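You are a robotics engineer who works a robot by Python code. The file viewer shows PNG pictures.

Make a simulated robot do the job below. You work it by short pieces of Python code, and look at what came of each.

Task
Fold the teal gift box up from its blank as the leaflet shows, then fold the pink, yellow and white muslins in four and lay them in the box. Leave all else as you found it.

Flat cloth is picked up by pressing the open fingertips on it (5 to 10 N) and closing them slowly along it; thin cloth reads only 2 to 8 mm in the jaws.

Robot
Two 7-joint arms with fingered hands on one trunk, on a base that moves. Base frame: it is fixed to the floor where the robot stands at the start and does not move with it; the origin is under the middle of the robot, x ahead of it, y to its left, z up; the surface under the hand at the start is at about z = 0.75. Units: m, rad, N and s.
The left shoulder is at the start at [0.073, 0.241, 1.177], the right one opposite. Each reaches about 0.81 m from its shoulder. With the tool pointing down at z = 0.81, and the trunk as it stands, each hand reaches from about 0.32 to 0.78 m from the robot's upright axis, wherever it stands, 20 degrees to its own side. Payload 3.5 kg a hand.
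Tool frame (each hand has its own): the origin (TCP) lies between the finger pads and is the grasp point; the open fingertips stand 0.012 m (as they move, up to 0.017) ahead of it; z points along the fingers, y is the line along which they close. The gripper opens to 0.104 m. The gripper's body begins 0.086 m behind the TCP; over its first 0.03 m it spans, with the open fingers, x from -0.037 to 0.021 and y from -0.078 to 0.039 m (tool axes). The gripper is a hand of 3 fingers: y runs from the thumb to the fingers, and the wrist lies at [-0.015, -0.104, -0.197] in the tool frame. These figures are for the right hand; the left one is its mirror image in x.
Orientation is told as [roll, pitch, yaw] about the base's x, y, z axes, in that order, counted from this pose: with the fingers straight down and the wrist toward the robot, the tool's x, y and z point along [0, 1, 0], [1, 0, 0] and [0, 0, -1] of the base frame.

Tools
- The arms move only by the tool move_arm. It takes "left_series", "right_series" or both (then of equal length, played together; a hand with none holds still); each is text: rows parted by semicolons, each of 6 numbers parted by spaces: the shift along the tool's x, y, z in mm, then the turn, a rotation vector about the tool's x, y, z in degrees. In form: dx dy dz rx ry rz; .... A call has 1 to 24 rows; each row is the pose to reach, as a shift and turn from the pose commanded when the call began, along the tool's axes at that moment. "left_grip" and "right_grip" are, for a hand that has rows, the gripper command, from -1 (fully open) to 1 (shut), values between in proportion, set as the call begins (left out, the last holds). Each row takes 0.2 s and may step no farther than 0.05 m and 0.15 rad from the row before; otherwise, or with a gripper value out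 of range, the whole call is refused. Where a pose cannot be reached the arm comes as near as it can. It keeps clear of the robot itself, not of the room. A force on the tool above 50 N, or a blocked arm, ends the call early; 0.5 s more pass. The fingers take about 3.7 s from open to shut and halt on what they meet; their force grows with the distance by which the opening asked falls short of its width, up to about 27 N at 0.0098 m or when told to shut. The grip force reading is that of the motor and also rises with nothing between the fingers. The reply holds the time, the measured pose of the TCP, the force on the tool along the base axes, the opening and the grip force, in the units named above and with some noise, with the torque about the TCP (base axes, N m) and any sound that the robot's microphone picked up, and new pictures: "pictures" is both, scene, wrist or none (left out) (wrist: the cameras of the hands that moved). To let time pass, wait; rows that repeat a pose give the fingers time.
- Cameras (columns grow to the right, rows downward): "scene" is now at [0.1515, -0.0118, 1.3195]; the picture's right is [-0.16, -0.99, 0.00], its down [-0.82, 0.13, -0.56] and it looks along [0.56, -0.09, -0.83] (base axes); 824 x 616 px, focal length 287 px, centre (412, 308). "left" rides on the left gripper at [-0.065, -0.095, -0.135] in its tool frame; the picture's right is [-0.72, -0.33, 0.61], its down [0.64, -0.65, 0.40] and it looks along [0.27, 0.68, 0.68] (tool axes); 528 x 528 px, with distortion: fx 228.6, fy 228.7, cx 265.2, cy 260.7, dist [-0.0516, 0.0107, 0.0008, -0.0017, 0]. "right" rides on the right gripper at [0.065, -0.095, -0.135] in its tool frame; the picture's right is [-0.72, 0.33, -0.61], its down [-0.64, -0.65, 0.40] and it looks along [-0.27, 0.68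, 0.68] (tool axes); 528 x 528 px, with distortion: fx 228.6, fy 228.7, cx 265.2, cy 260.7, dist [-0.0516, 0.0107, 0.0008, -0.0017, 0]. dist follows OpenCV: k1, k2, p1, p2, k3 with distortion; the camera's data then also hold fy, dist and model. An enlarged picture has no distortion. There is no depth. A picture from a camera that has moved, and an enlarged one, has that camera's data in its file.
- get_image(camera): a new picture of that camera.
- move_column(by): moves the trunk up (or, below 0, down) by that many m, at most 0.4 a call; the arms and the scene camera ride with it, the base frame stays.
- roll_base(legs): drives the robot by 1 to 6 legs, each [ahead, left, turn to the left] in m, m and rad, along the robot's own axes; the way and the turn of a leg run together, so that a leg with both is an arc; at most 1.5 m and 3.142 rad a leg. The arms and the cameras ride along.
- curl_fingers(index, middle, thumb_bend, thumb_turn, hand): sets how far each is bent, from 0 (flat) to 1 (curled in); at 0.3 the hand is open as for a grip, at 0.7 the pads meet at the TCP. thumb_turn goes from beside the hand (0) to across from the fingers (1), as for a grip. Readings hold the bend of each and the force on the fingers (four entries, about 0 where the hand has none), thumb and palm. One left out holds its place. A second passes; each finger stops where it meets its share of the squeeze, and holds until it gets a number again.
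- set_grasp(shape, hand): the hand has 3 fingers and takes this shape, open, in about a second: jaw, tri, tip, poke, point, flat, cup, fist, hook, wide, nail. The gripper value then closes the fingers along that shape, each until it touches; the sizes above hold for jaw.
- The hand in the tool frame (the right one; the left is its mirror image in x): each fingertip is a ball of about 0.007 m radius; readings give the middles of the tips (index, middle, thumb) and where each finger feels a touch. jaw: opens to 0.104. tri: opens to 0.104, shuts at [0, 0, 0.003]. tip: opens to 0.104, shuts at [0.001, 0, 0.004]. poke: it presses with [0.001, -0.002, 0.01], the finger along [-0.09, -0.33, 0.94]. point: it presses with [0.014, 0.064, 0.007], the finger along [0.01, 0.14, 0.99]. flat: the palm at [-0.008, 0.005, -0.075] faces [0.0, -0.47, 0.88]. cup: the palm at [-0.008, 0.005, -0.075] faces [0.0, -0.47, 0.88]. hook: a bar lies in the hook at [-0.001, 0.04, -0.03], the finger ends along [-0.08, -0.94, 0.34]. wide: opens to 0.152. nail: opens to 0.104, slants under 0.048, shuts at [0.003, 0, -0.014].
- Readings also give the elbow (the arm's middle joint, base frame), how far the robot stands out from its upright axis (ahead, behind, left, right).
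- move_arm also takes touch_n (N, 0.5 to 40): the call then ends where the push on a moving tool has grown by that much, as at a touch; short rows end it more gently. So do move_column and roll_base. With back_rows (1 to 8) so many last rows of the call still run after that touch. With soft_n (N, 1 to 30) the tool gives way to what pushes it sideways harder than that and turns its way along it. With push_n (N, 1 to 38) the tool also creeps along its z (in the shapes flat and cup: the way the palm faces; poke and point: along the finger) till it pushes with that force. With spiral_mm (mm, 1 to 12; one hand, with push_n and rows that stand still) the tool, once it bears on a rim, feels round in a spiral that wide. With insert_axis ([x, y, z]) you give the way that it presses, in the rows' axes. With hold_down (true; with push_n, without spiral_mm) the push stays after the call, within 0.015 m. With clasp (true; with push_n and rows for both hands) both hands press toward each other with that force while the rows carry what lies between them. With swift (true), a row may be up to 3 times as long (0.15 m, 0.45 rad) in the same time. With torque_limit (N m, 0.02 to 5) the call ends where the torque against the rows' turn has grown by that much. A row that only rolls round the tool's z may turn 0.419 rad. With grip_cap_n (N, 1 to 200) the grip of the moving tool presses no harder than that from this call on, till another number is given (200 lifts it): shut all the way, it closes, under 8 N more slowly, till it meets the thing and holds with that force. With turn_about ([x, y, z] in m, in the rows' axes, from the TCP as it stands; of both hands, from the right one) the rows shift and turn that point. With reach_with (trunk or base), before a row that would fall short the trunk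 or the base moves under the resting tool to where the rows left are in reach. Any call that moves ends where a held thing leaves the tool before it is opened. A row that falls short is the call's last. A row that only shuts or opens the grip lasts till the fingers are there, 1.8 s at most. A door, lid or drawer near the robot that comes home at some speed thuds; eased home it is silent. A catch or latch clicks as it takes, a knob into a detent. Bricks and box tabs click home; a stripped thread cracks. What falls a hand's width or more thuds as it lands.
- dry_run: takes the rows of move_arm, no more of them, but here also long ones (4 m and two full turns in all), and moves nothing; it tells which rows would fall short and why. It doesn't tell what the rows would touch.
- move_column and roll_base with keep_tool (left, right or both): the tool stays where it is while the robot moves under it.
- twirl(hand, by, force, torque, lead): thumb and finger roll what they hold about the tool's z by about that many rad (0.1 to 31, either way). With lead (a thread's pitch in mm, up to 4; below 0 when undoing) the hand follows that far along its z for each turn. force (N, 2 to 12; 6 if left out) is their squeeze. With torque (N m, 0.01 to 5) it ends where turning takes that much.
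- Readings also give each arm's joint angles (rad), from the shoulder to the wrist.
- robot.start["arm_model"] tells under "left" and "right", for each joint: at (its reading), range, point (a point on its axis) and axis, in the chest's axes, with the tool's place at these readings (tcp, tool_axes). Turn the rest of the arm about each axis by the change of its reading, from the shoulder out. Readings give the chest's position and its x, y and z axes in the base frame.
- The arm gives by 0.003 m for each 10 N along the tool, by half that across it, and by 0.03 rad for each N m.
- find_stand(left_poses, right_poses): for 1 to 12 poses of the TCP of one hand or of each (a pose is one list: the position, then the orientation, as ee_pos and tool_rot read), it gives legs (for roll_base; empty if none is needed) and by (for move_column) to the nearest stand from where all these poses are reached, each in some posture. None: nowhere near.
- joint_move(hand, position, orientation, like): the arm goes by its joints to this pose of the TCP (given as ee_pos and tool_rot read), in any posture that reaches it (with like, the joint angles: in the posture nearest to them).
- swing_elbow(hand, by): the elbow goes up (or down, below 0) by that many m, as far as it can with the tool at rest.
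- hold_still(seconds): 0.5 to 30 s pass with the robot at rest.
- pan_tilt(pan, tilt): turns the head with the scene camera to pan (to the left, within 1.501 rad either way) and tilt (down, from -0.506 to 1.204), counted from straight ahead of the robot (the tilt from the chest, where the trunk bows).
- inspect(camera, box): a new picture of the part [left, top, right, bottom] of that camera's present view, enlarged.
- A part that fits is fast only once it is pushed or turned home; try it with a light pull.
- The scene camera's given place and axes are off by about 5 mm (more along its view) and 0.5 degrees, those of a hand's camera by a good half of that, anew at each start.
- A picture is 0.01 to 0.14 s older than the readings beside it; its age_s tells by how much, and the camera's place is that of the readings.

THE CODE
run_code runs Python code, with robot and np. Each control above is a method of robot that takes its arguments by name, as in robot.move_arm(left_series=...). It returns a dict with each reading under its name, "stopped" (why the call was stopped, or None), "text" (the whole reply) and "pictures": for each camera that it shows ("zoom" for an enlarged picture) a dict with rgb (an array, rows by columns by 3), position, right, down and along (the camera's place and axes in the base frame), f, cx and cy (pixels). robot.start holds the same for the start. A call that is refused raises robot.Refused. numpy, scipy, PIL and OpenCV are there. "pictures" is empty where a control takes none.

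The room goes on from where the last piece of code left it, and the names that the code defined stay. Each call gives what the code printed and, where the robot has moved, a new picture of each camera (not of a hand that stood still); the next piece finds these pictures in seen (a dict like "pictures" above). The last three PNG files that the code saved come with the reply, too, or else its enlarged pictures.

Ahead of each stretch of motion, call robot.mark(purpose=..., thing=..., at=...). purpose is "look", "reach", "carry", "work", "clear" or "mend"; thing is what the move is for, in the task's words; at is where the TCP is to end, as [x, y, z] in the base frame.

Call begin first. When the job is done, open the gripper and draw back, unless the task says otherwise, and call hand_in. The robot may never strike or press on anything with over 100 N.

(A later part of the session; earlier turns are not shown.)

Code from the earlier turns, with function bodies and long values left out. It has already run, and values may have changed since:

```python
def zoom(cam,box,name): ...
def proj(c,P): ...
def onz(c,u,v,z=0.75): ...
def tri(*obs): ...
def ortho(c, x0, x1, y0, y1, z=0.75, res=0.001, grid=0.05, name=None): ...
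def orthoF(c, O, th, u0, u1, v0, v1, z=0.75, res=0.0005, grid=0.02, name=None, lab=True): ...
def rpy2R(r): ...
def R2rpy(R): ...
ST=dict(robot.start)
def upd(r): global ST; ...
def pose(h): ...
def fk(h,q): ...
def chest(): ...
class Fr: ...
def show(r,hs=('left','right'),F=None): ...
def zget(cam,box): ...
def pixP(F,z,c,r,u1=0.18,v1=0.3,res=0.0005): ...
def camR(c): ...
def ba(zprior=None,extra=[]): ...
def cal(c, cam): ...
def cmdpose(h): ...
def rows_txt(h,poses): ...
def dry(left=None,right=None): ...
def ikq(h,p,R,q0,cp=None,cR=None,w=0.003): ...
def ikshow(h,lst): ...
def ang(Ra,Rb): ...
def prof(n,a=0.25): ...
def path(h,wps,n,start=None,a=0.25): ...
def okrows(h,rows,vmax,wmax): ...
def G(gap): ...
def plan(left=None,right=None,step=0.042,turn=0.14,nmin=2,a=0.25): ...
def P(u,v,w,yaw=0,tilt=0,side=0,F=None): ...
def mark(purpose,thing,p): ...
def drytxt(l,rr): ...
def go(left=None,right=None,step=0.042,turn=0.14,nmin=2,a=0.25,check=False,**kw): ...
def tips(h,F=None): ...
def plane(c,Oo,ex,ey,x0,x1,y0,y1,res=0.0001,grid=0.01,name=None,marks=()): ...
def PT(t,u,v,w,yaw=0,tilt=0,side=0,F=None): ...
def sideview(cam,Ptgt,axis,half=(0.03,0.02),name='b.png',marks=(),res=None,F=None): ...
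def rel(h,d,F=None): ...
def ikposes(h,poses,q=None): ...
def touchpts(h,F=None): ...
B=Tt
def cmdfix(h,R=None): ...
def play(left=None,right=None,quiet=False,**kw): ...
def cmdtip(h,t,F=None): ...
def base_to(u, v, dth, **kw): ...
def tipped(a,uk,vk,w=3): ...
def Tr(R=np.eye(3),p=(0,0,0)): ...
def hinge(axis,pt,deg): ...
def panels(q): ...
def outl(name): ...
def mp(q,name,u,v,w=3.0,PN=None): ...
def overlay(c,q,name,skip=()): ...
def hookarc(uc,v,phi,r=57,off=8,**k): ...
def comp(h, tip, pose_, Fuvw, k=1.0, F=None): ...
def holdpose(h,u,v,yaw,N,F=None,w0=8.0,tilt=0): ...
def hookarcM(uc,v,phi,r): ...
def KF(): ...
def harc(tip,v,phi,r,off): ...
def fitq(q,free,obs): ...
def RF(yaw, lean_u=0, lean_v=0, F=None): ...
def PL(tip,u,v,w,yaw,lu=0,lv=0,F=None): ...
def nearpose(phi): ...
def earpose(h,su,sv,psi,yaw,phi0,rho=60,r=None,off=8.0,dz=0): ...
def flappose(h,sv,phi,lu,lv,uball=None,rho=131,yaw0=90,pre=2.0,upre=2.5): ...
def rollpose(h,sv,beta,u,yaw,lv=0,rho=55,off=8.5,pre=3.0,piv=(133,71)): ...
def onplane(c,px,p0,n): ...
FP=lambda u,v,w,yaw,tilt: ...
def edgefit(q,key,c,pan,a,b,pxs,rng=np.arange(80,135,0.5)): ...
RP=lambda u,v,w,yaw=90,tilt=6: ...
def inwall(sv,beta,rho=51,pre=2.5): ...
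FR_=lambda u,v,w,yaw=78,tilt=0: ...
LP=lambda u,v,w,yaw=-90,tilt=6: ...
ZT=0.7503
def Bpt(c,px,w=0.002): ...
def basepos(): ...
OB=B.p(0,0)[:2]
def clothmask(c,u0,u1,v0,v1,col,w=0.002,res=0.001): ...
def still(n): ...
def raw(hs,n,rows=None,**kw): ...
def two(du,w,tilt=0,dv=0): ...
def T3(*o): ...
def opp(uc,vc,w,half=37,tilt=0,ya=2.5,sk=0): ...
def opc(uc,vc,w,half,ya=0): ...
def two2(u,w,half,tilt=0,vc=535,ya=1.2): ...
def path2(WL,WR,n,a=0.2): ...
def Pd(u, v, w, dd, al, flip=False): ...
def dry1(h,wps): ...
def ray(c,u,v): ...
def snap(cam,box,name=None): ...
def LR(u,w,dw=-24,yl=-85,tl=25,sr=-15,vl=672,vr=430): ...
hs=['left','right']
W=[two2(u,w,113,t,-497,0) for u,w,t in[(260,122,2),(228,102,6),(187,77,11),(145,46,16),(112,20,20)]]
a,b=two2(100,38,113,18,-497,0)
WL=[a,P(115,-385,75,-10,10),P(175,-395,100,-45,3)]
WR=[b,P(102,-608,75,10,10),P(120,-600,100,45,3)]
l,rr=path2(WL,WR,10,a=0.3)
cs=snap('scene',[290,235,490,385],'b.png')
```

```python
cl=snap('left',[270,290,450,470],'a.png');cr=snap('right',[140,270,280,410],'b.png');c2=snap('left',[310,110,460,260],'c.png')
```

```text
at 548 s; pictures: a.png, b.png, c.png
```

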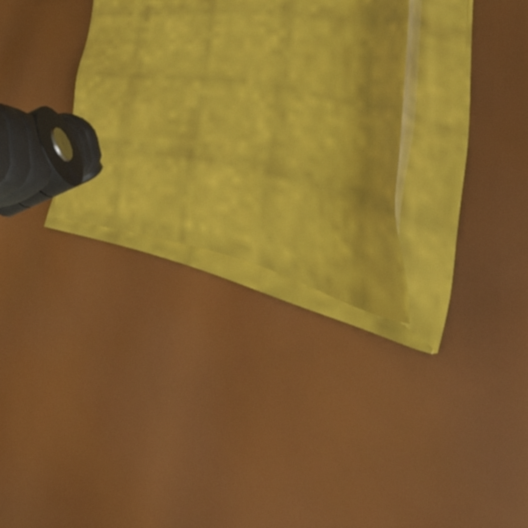

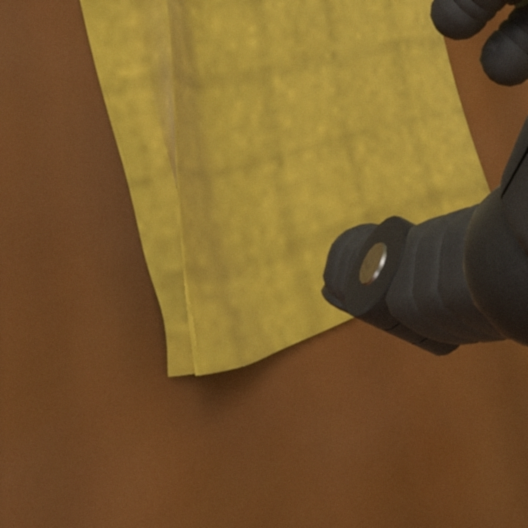

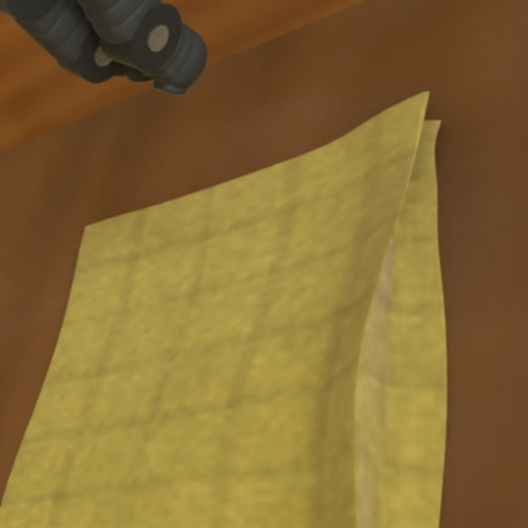

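```python
ya=0.5;uc,vc=158,-494
pl,pr=opp(uc,vc,25,36.5,0,ya)
mark('reach','yellow muslin',pr)
a,b=opp(uc,vc,55,38,0,ya)
WL=[P(196,-455,85,-76),a,pl];WR=[P(119,-535,85,76),b,pr]
l,rr=path2(WL,WR,10,a=0.3)
print(okrows('left',l,.05,.15),okrows('right',rr,.05,.15),drytxt(l,rr)[:200])
assert 'every row is in reach' in drytxt(l,rr)
r=play(l,rr)
print(tips('left').round(),tips('right').round())
mark('work','yellow muslin',opp(uc,vc,60,36,0,ya)[1])
r=raw(hs,5,rows='0 0 4 0 0 0;0 0 7 0 0 0;0 0 9 0 0 0;0 0 9 0 0 0;0 0 9 0 0 0',push_n=10)
print(tips('left').round(),tips('right').round())
cs=snap('scene',[290,235,490,385],'a.png')
```

```text
True True every row is in reach
left fingertips at the last pose, as now bent (base frame): [[0.264, -0.522, 0.77], [0.28, -0.528, 0.77], [0.291, -0.463, 0.772]]
right fingertips at the last pose, as now bent (
t 551.3 stopped: None
  left uvw [ 195.  -493.4   24.3] yaw/tilt/side [-89.3  -0.4  -0.1] F(uvw) [ 0.7  0.2 -0.4] gap 0.0474 gf 0.1 ff [0.0, 0.0, 0.0, 0.0, 0.1, 0.0] elb [0.2, -0.157, 1.021]
  right uvw [ 122.2 -494.5   23.5] yaw/tilt/side [90.3 -0.4  0.2] F(uvw) [0.  0.2 0.6] gap 0.048 gf 0.0 ff [0.0, 0.1, 0.0, 0.1, 0.0, 0.1] elb [-0.008, -0.75, 1.056]
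  > left joints allow a turn about the tool's z of: [0.524, -0.524]
  > right joints allow a turn about the tool's z of: [0.175, -1.222]
[[ 189. -525.   21.]
 [ 205. -526.   20.]
 [ 194. -461.   23.]] [[ 117. -462.   19.]
 [ 133. -462.   19.]
 [ 123. -528.   20.]]
t 552.9 stopped: None
  left uvw [ 195.1 -494.7   12.1] yaw/tilt/side [-89.3   0.2   0.1] F(uvw) [-0.9  2.5  9.8] gap 0.0496 gf 0.1 ff [0.1, 0.1, 0.0, 0.1, 0.0, 0.1] elb [0.197, -0.16, 1.012]
  right uvw [ 122.4 -494.    12.4] yaw/tilt/side [90.3 -0.1 -0.1] F(uvw) [-0.  -1.5 11.3] gap 0.049 gf 0.0 ff [0.0, 0.1, 0.0, 0.0, 0.0, 0.0] elb [-0.008, -0.748, 1.047]
  > left_mean force: [-0.09, 2.95, 13.07]
  > right_mean force: [0.19, -1.08, 12.38]
  > left joints allow a turn about the tool's z of: [0.524, -0.524]
  > right joints allow a turn about the tool's z of: [0.175, -1.222]
[[ 189. -525.    8.]
 [ 206. -526.   10.]
 [ 194. -461.   10.]] [[ 116. -463.    8.]
 [ 133. -464.    9.]
 [ 123. -527.    9.]]
at 553 s; pictures: scene, right, left, a.png
```

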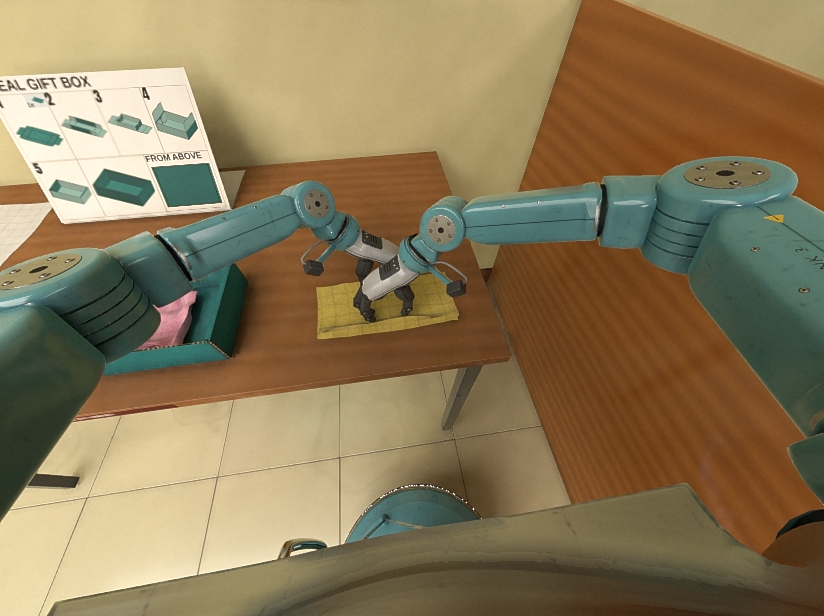

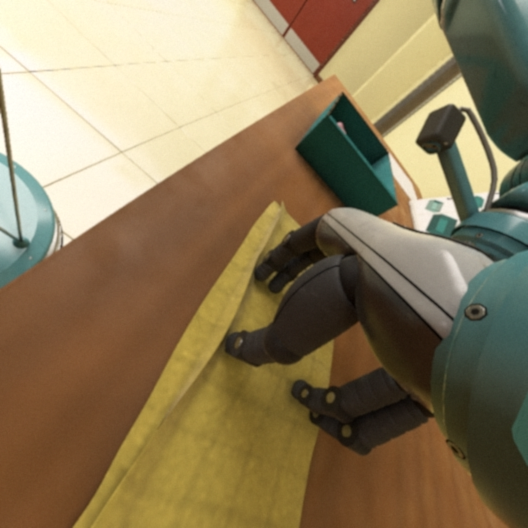

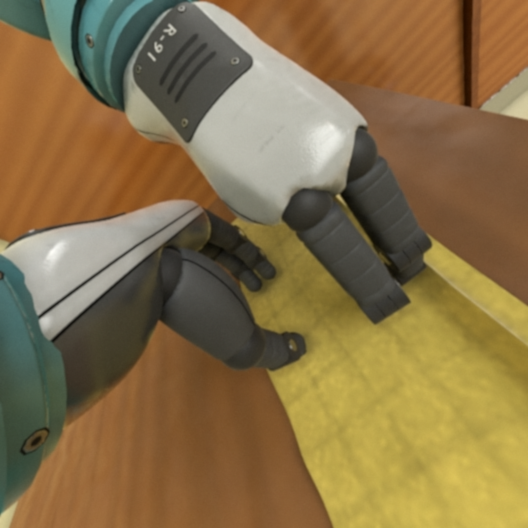

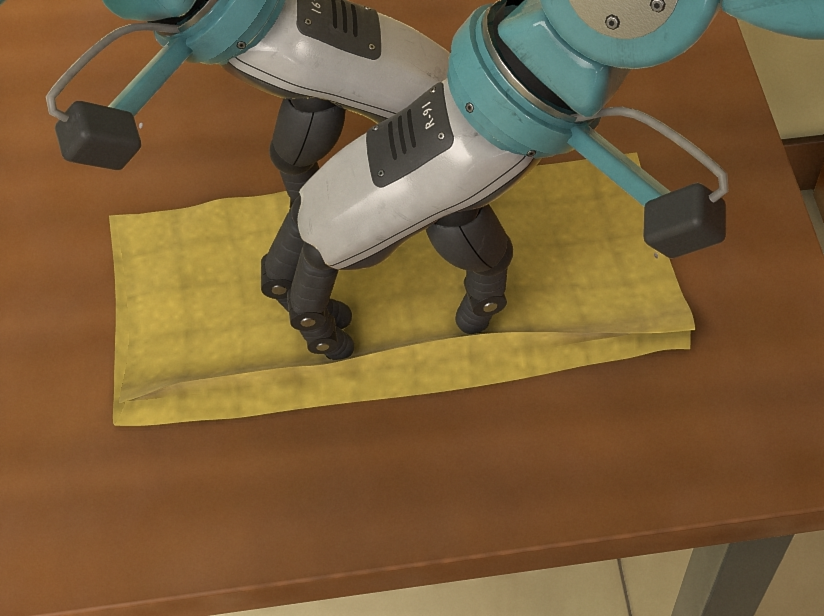

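```python
r=raw(hs,2,push_n=10,left_grip=1,right_grip=1,grip_cap_n=7)
print(tips('left').round(),tips('right').round())
cs=snap('scene',[290,235,490,385],'a.png');cl=snap('left',[220,220,528,528],'b.png');cr=snap('right',[80,220,388,528],'c.png')
```

```text
t 556.5 stopped: None
  left uvw [ 194.7 -496.1   11.7] yaw/tilt/side [-89.3   0.1   0. ] F(uvw) [ 0.9 -1.6  9.8] gap 0.004 gf 7.0 ff [0.0, 0.1, 0.1, 0.0, 0.0, 0.1] elb [0.197, -0.161, 1.011]
  right uvw [ 122.1 -493.3   11.4] yaw/tilt/side [90.4  0.1 -0.3] F(uvw) [0.8 2.6 9.4] gap 0.0118 gf 7.2 ff [0.1, 0.0, 0.0, 0.0, 0.1, 0.1] elb [-0.008, -0.748, 1.046]
  > left_mean force: [-0.07, -1.54, 9.35]
  > right_mean force: [1.32, 2.49, 10.59]
  > left joints allow a turn about the tool's z of: [0.524, -0.524]
  > right joints allow a turn about the tool's z of: [0.175, -1.222]
[[ 188. -498.    9.]
 [ 206. -500.    9.]
 [ 195. -484.   10.]] [[ 116. -480.    9.]
 [ 133. -487.    9.]
 [ 122. -503.   11.]]
at 557 s; pictures: scene, right, left, a.png, b.png, c.png
```

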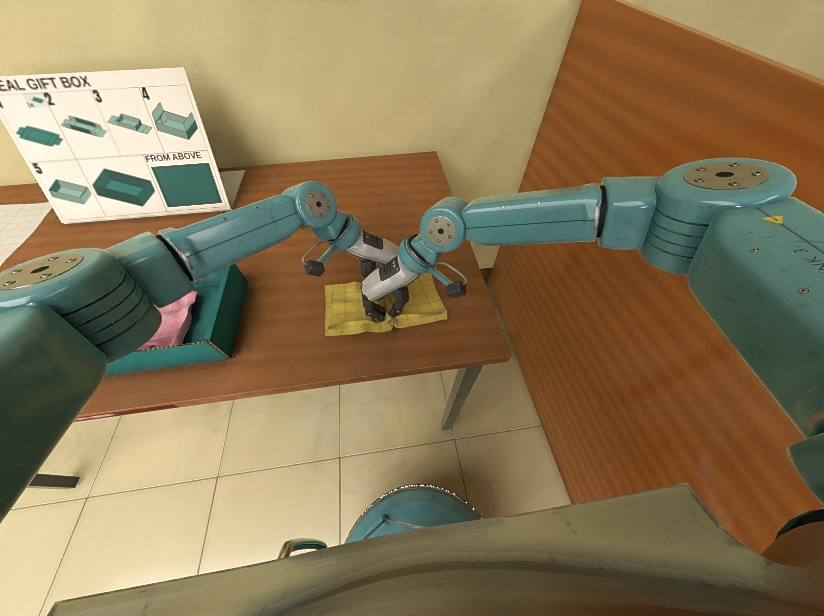

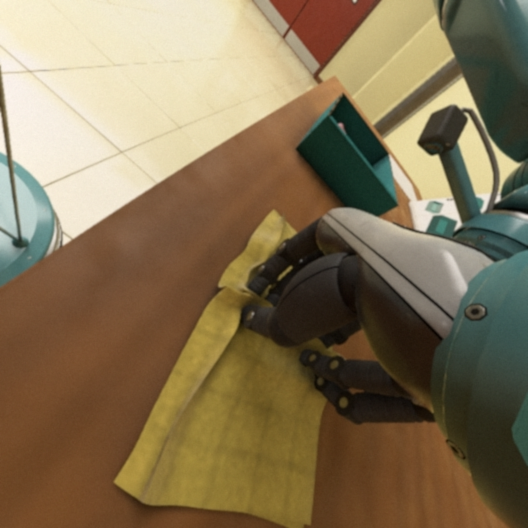

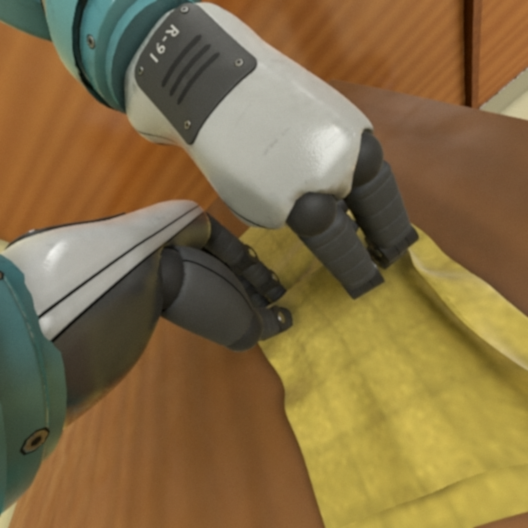

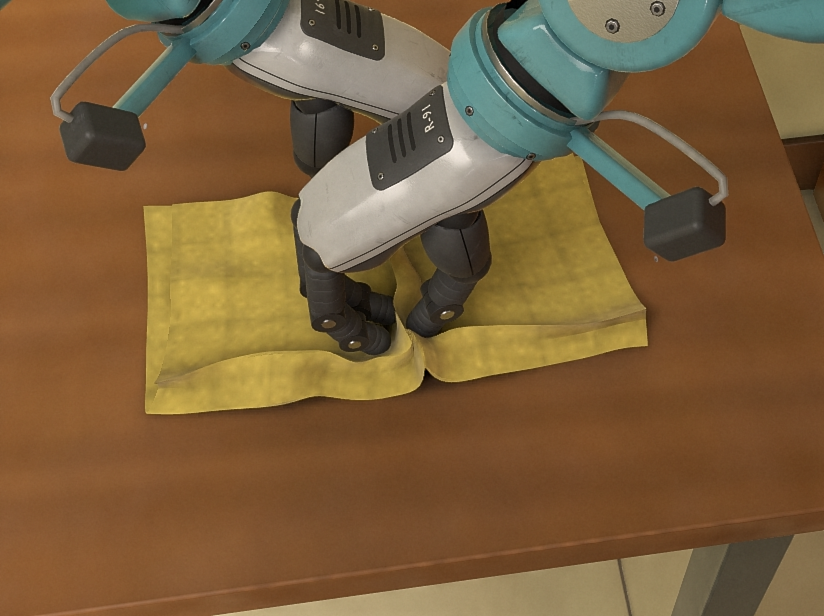

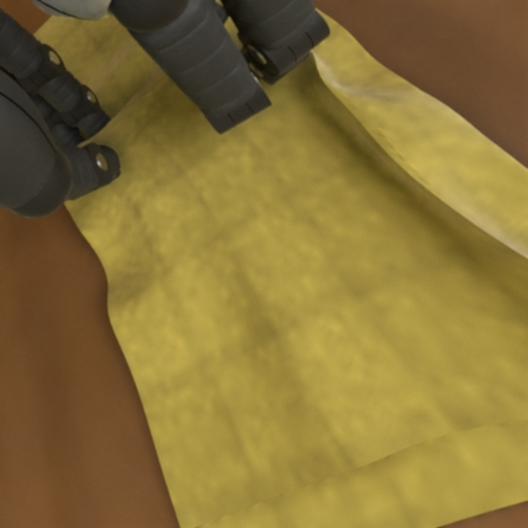

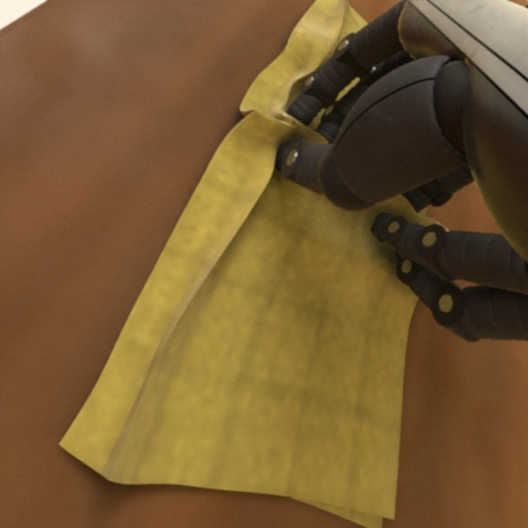

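```python
for h in hs: cmdfix(h,pose(h)[1])
mark('carry','yellow muslin',opp(160,-40,30,36,0,0)[1])
W=[opp(uc,vc,16,36.2,0,ya),opp(uc,vc,22,36,0,ya),opp(uc,vc,34,36,0,ya),opp(uc,vc,55,35.8,0,ya)]
l=[w[0] for w in W];rr=[w[1] for w in W]
r=play(l,rr)
cs=snap('scene',[290,235,490,385],'a.png')
```

```text
t 558.5 stopped: None
  left uvw [ 193.4 -494.2   56.3] yaw/tilt/side [-89.3  -0.3  -0.1] F(uvw) [ 0.4  0.  -1. ] gap 0.004 gf 7.1 ff [0.0, 0.0, 0.1, 0.0, 0.0, 0.0] elb [0.204, -0.151, 1.034]
  right uvw [ 122.4 -494.1   54.2] yaw/tilt/side [90.4 -0.5  0.3] F(uvw) [0.4 0.  0.1] gap 0.0053 gf 7.4 ff [0.1, 0.1, 0.0, 0.0, 0.0, 0.0] elb [-0.009, -0.754, 1.068]
  > left joints allow a turn about the tool's z of: [0.524, -1.571]
  > right joints allow a turn about the tool's z of: [0.175, -1.222]
at 559 s; pictures: scene, right, left, a.png
```

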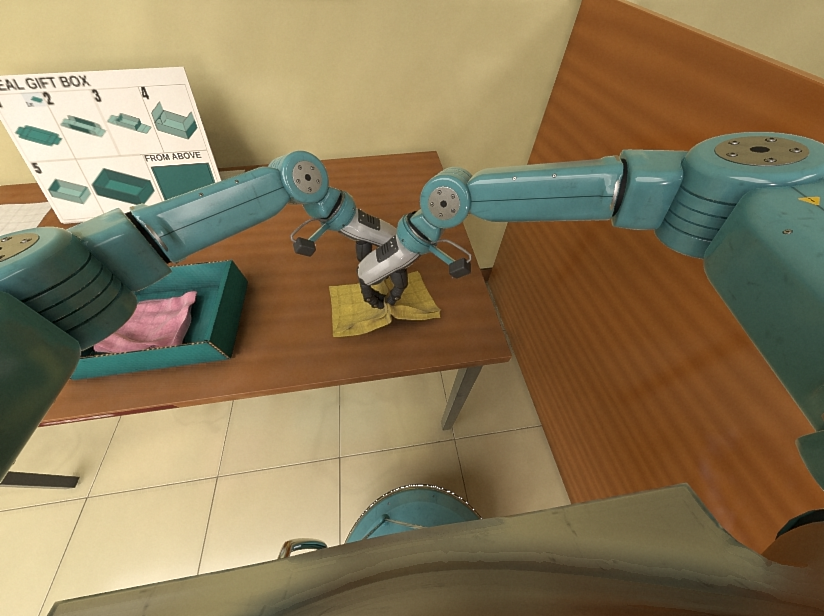

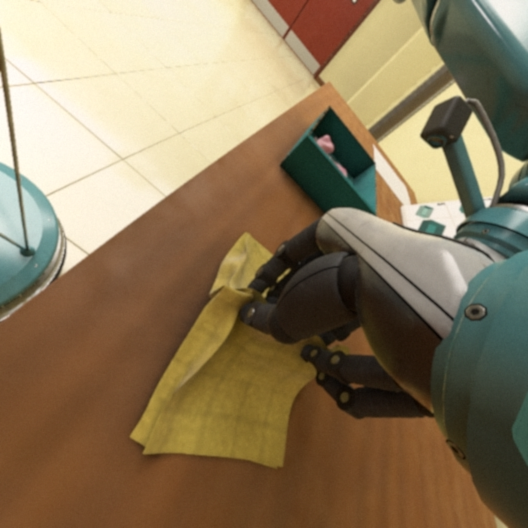

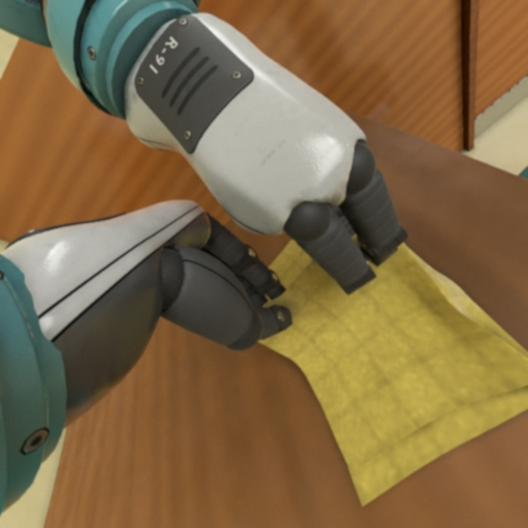

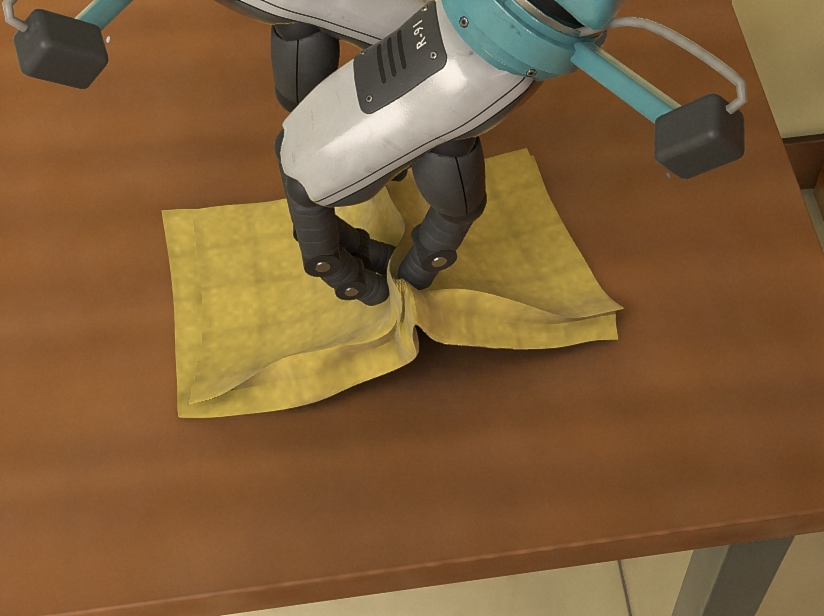

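```python
bv=basepos()[1];uc=165
for off,w,t in[(-60,160,0),(-80,160,-5),(0,112,-10),(35,65,-14),(52,35,-15),(35,35,-15)]:
    a,b=opp(uc,bv+off,w,35.5,t,0.5);print(off,dry1('left',[a])[:90],'|',dry1('right',[b])[:90])
W=[opp(160,-510,110,35.6,0,0.5),opp(uc,bv-70,162,35.5,-4,0.5)]
l,rr=path2([w[0] for w in W],[w[1] for w in W],7,a=0.35)
print(okrows('left',l,.05,.15),okrows('right',rr,.05,.15),drytxt(l,rr)[:100])
assert 'every row is in reach' in drytxt(l,rr)
r=play(l,rr);print([np.round(B.inv(np.array(ST[h+'_elbow']))*1000) for h in hs])
cs=snap('scene',[330,190,530,340],'a.png')
```

```text
-60 every row is in reach | every row is in reach
-80 left hand would fall short: row 1 (row 1: the arm would meet the other arm; short by 0.03  | every row is in reach
0 every row is in reach | every row is in reach
35 every row is in reach | every row is in reach
52 every row is in reach | every row is in reach
35 every row is in reach | every row is in reach
True True every row is in reach
left fingertips at the last pose, as now bent (base frame): [[0.256, -0.562, 0
t 560.5 stopped: None
  left uvw [ 200.1 -562.3  162.8] yaw/tilt/side [-89.3   3.2  -0.2] F(uvw) [ 0.3  0.5 -1.4] gap 0.0037 gf 6.8 ff [0.1, 0.0, 0.1, 0.0, 0.0, 0.0] elb [0.198, -0.203, 1.085]
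  right uvw [ 130.1 -560.8  161.5] yaw/tilt/side [90.4 -4.3  0.5] F(uvw) [0.3 0.7 0.1] gap 0.0053 gf 7.1 ff [0.1, 0.0, 0.0, 0.0, 0.1, 0.1] elb [-0.044, -0.789, 1.126]
  > left joints allow a turn about the tool's z of: [0.349, -1.571]
  > right joints allow a turn about the tool's z of: [2.793, -1.222]
[array([  21., -247.,  335.]), array([ -13., -880.,  376.])]
at 561 s; pictures: scene, right, left, a.png
```

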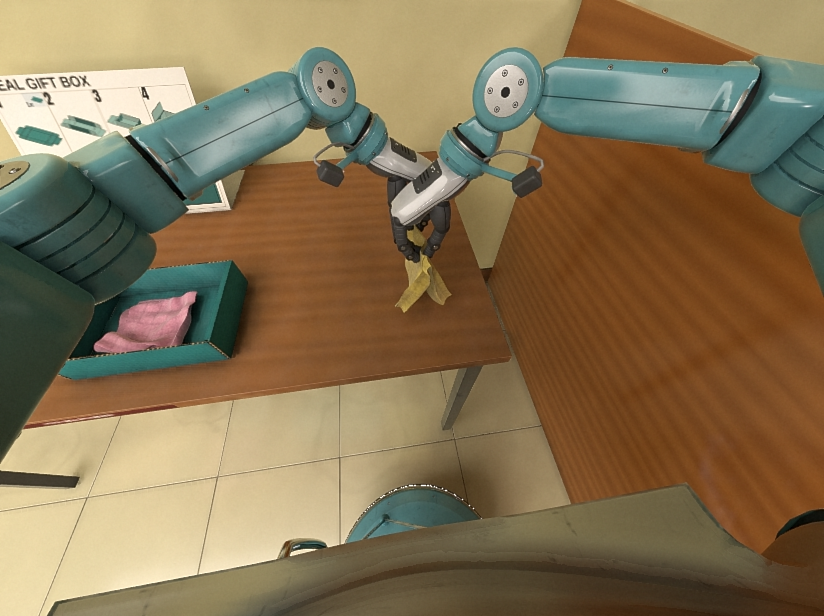

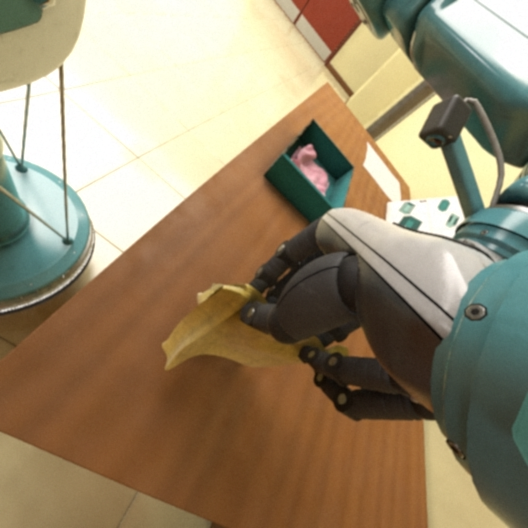

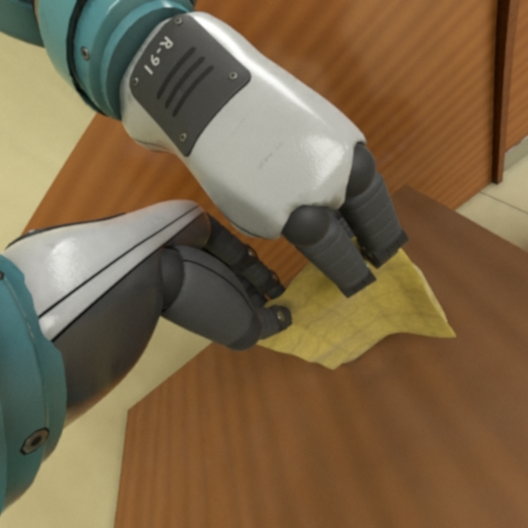

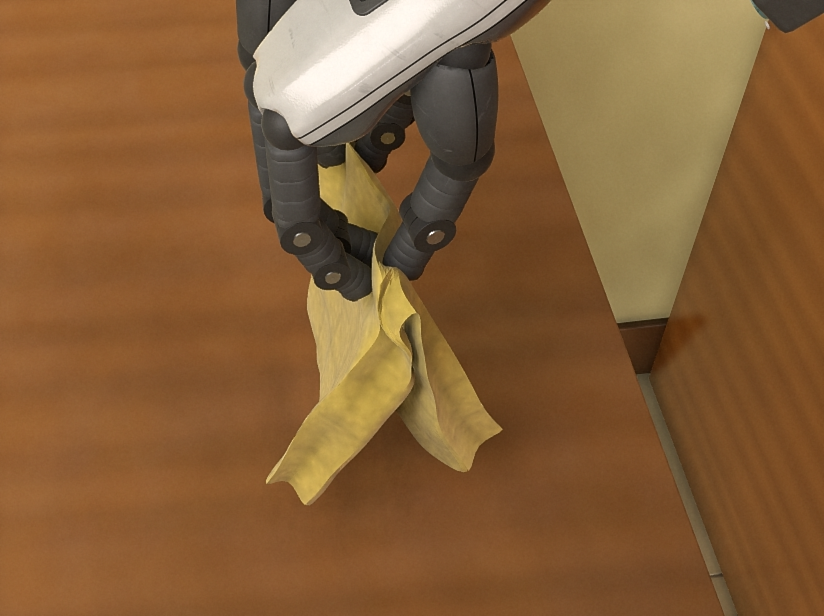

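```python
r=base_to(0,413,0);show(r);print(basepos())
for h in hs: cmdfix(h,pose(h)[1])
cs=snap('scene',[290,195,530,375],'a.png')
```

```text
t 564.3 stopped: None
  left uvw [ 199.4 -138.8  162.1] yaw/tilt/side [-89.    3.6  -0.3] F(uvw) [ 1.1  0.4 -0.9] gap 0.0037 gf 6.5 ff [0.1, 0.0, 0.0, 0.0, 0.0, 0.0] elb [0.336, 0.198, 1.084]
  right uvw [ 129.2 -137.2  161.2] yaw/tilt/side [90.7 -4.3  0.5] F(uvw) [0.3 0.6 0.4] gap 0.0053 gf 6.7 ff [0.0, 0.0, 0.0, 0.0, 0.1, 0.0] elb [0.098, -0.391, 1.126]
[-381.0427  -75.6206]
at 564 s; pictures: scene, right, left, a.png
```

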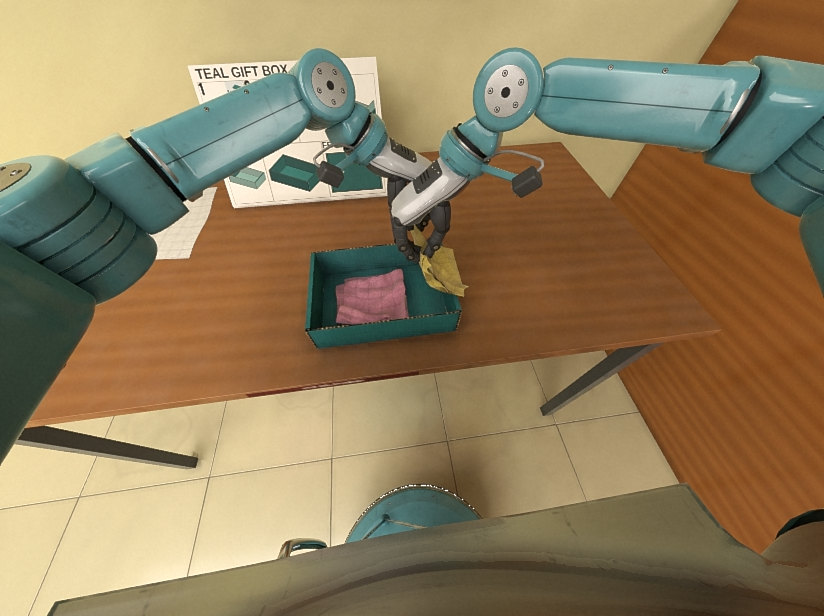

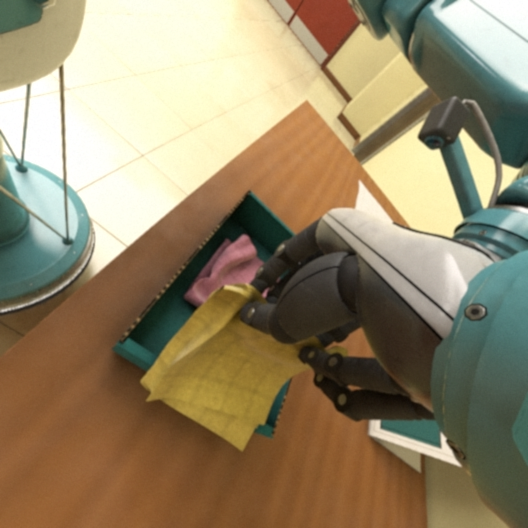

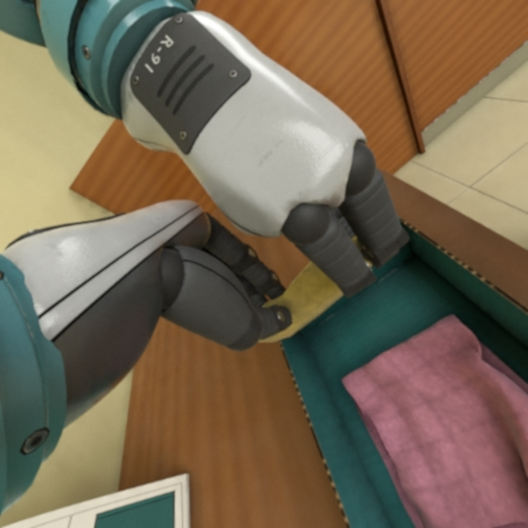

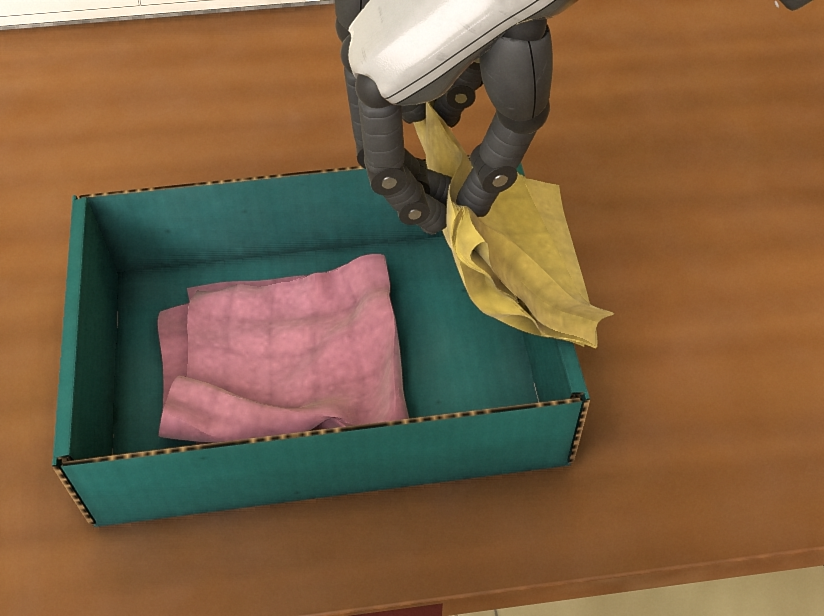

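```python
uc=165
W=[opp(uc,-98,122,35.3,-9,0.5),opp(uc,-58,74,35.3,-14,0.5),opp(uc,-42,38,35.3,-15,0.5)]
l,rr=path2([w[0] for w in W],[w[1] for w in W],10,a=0.3)
print(okrows('left',l,.05,.15),okrows('right',rr,.05,.15),drytxt(l,rr)[:200])
assert 'every row is in reach' in drytxt(l,rr)
r=play(l,rr)
cs=snap('scene',[290,205,490,355],'a.png');cl=snap('left',[220,200,520,500],'b.png');cr=snap('right',[60,220,360,520],'c.png')
```

```text
True True every row is in reach
left fingertips at the last pose, as now bent (base frame): [[0.429, -0.071, 0.786], [0.445, -0.076, 0.786], [0.439, -0.059, 0.783]]
right fingertips at the last pose, as now ben
t 567.3 stopped: None
  left uvw [199.7 -40.7  38.4] yaw/tilt/side [-89.4  15.   -0.1] F(uvw) [ 0.8  0.7 -1.2] gap 0.0037 gf 7.5 ff [0.1, 0.0, 0.0, 0.0, 0.0, 0.1] elb [0.331, 0.292, 0.988]
  right uvw [129.2 -42.3  37.4] yaw/tilt/side [ 90.6 -14.8  -0.1] F(uvw) [0.  0.2 0.5] gap 0.0053 gf 6.7 ff [0.0, 0.0, 0.0, 0.0, 0.0, 0.1] elb [0.173, -0.287, 1.082]
  > left joints allow a turn about the tool's z of: [0.524, -0.524]
  > right joints allow a turn about the tool's z of: [2.618, -0.873]
at 567 s; pictures: scene, right, left, a.png, b.png, c.png
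```

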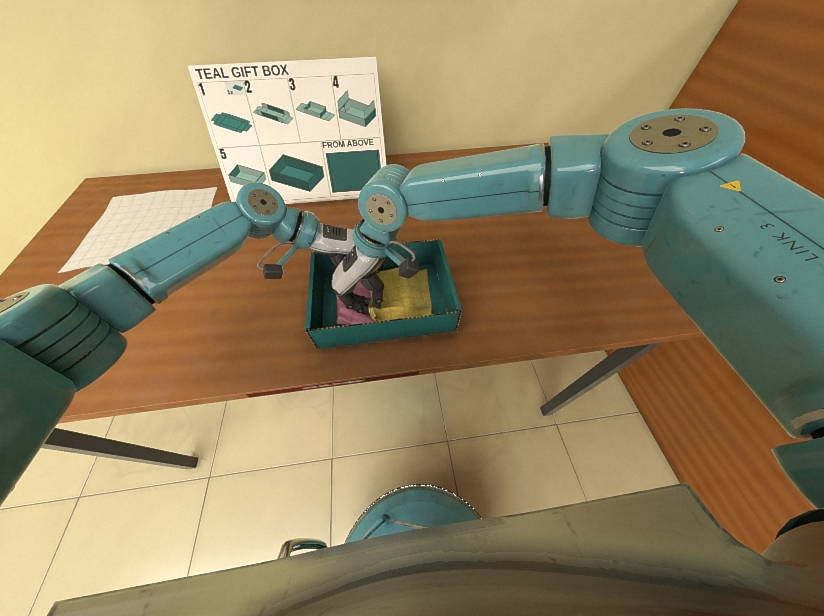

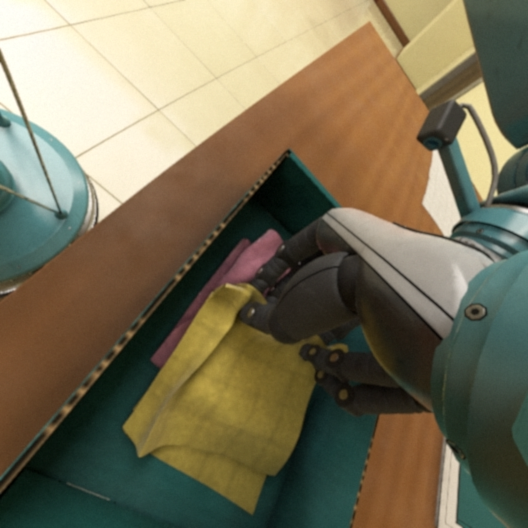

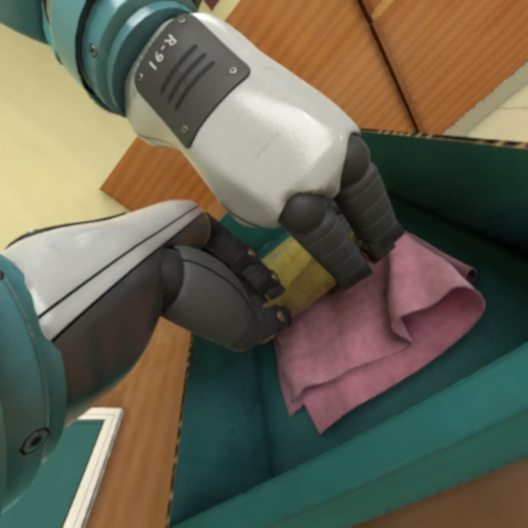

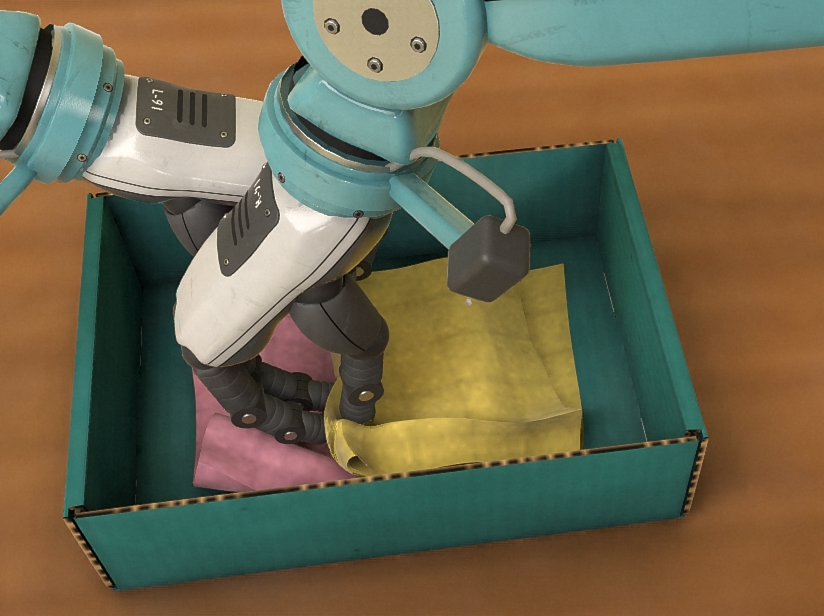

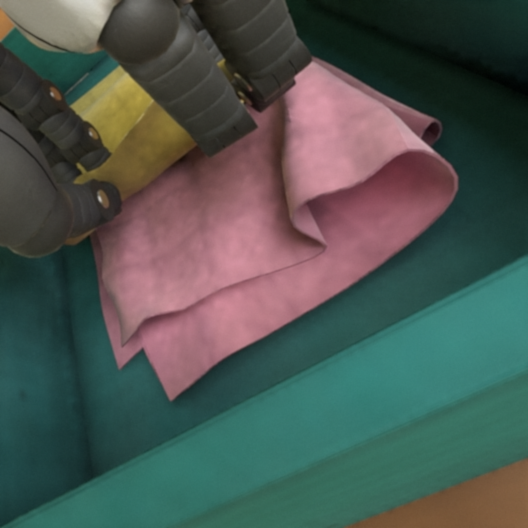

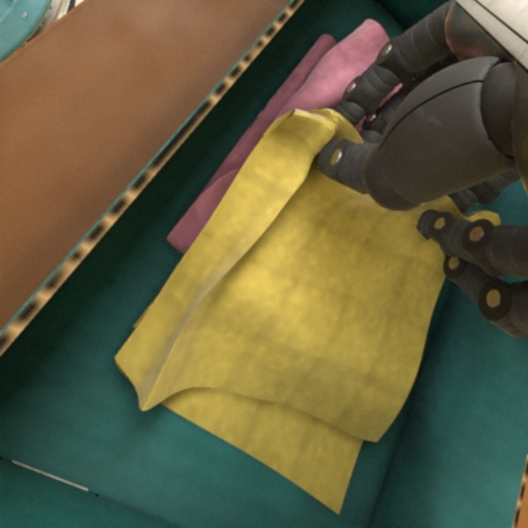

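```python
a,b=opp(uc,-40,32,35.3,-14,0.5)
l,rr=plan([a],[b],step=0.01);r=play(l,rr,quiet=True)
r=raw(hs,4,left_grip=G(0.024),right_grip=G(0.024))
W=[opp(uc,-32,48,36,-11,0.5),opp(uc,-28,85,37,-5,0.5),(P(205,25,150,-68),P(135,-70,150,68))]
mark('clear','yellow muslin',W[-1][1])
l,rr=path2([w[0] for w in W],[w[1] for w in W],9,a=0.35)
print(okrows('left',l,.05,.15),okrows('right',rr,.05,.15),drytxt(l,rr)[:100])
assert 'every row is in reach' in drytxt(l,rr)
r=play(l,rr)
cs=snap('scene',[290,205,490,355],'a.png');cl=snap('left',[220,160,520,460],'b.png');cr=snap('right',[60,160,360,460],'c.png')
```

```text
t 569.9 stopped: None
  left uvw [199.8 -38.7  31.8] yaw/tilt/side [-89.4  14.2   0. ] F(uvw) [ 1.4  0.9 -1. ] gap 0.0245 gf 0.1 ff [0.0, 0.1, 0.1, 0.1, 0.0, 0.0] elb [0.33, 0.29, 0.987]
  right uvw [129.6 -40.1  32.2] yaw/tilt/side [ 90.6 -13.9  -0.3] F(uvw) [-0.2  0.3  0.6] gap 0.0248 gf 0.1 ff [0.0, 0.1, 0.1, 0.0, 0.0, 0.0] elb [0.173, -0.288, 1.077]
  > left_mean force: [1.31, 0.52, -0.75]
  > right_mean force: [0.14, 0.53, 0.6]
  > left joints allow a turn about the tool's z of: [0.524, -0.524]
  > right joints allow a turn about the tool's z of: [2.618, -0.873]
True True every row is in reach
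left fingertips at the last pose, as now bent (base frame): [[0.457, -0.028, 0
t 572.4 stopped: None
  left uvw [205.2  25.3 149.5] yaw/tilt/side [-68.2  -0.1  -0.2] F(uvw) [ 0.8 -0.5 -0.7] gap 0.0245 gf 0.0 ff [0.0, 0.0, 0.0, 0.1, 0.1, 0.1] elb [0.345, 0.345, 1.085]
  right uvw [135.  -70.3 150.2] yaw/tilt/side [68.   0.1 -0.1] F(uvw) [0.5 0.4 0.8] gap 0.0248 gf 0.0 ff [0.0, 0.0, 0.1, 0.0, 0.1, 0.0] elb [0.119, -0.366, 1.141]
  > left joints allow a turn about the tool's z of: [1.222, -3.142]
  > right joints allow a turn about the tool's z of: [3.316, -1.92]
at 572 s; pictures: scene, right, left, a.png, b.png, c.png
```

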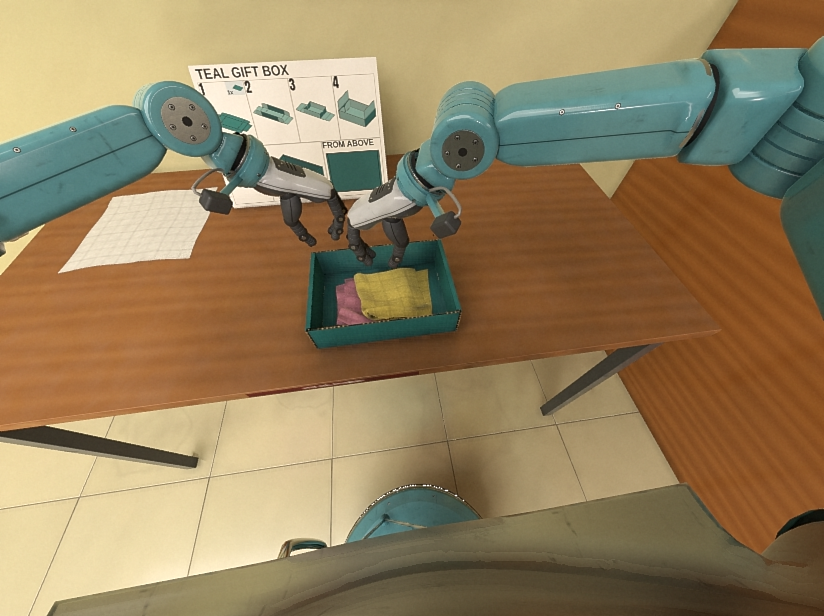

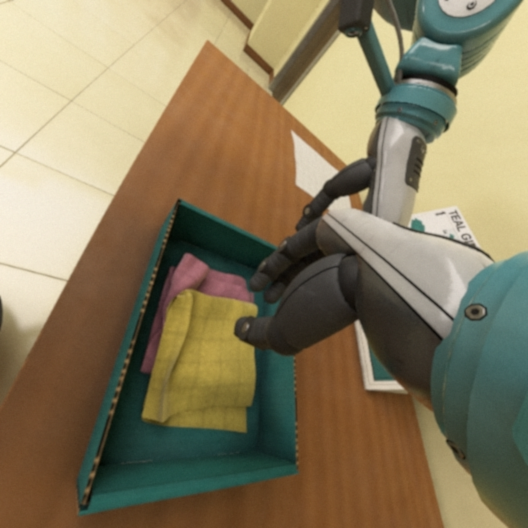

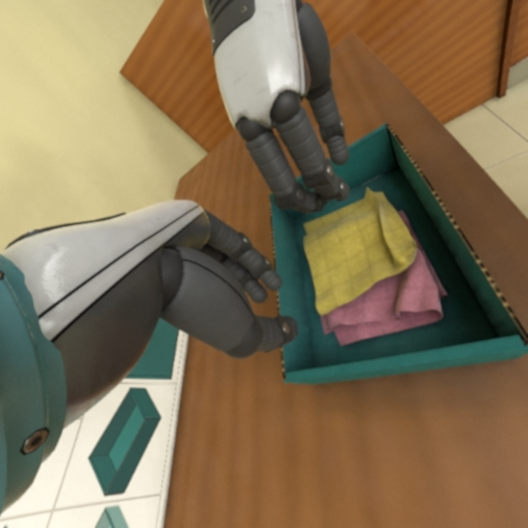

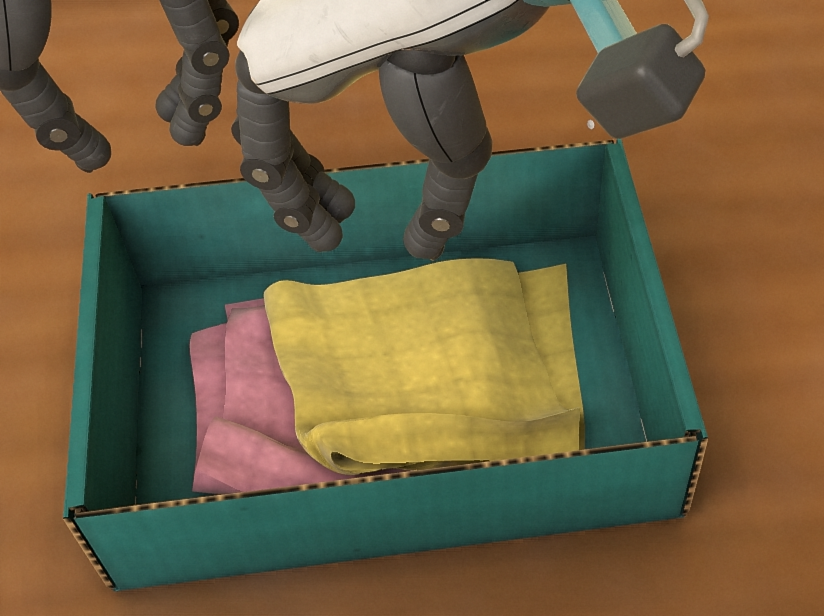

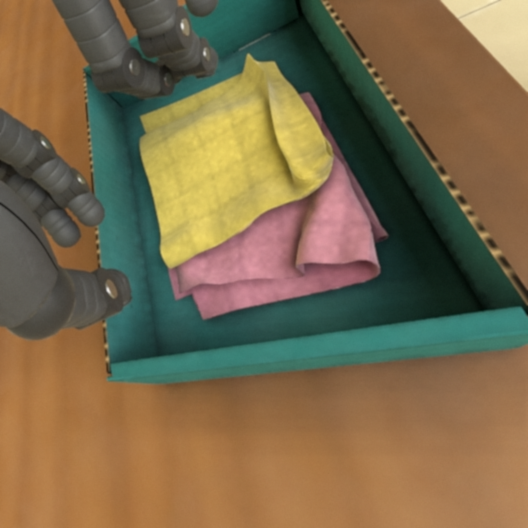

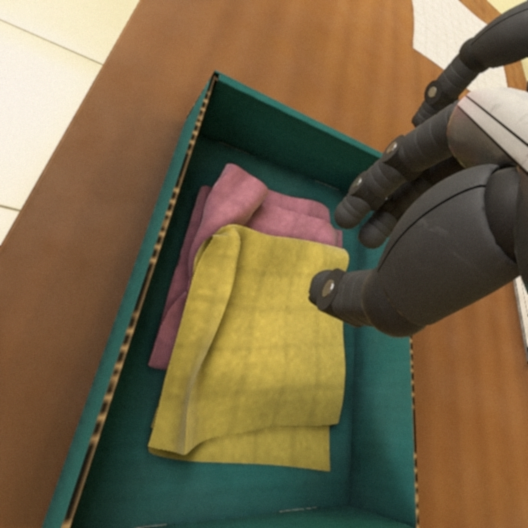

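```python
for nm,a,b in[('top far corner',(514,262),(341,424)),('inner far corner',(566,264),(331,471)),('near corner',(582,409),(186,455)),('fold near',(310,440),(232,226)),('fold far',(268,284),(349,250))]:
    print(nm,T3((cs,*a),(cr,*b)))
print(ST['stands out'],ST['chest position'],ST['trunk travel left (down, up)'])
s0=snap('scene',[0,40,420,355],'a.png')
s1=cal(robot.get_image(camera='scene')['pictures']['scene'],'scene')
print('leg foot',np.round(B.inv(onz(s1,196,464,0.0))*1000),'leaflet foot',Bpt(s1,(233,208)))
```

```text
top far corner (array([ 249.4, -142.2,   -7.8]), array([0.9, 0.9]))
inner far corner (array([ 242.6, -171.2,   -7.1]), array([0.2, 0.2]))
near corner (array([ 124.2, -158.1,   22.1]), array([0.4, 0.4]))
fold near (array([113.8, -28.8,  38.9]), array([1.4, 1.4]))
fold far (array([228.1,  -9.4,  19.4]), array([0.9, 0.9]))
[0.63, 0.24, 0.46, 0.42] [-0.047, 0.0674, 1.1008] [-0.194, 0.56]
leg foot [  40.  729. -750.] leaflet foot [523.8 313.7   2. ]
at 572 s; pictures: a.png
```

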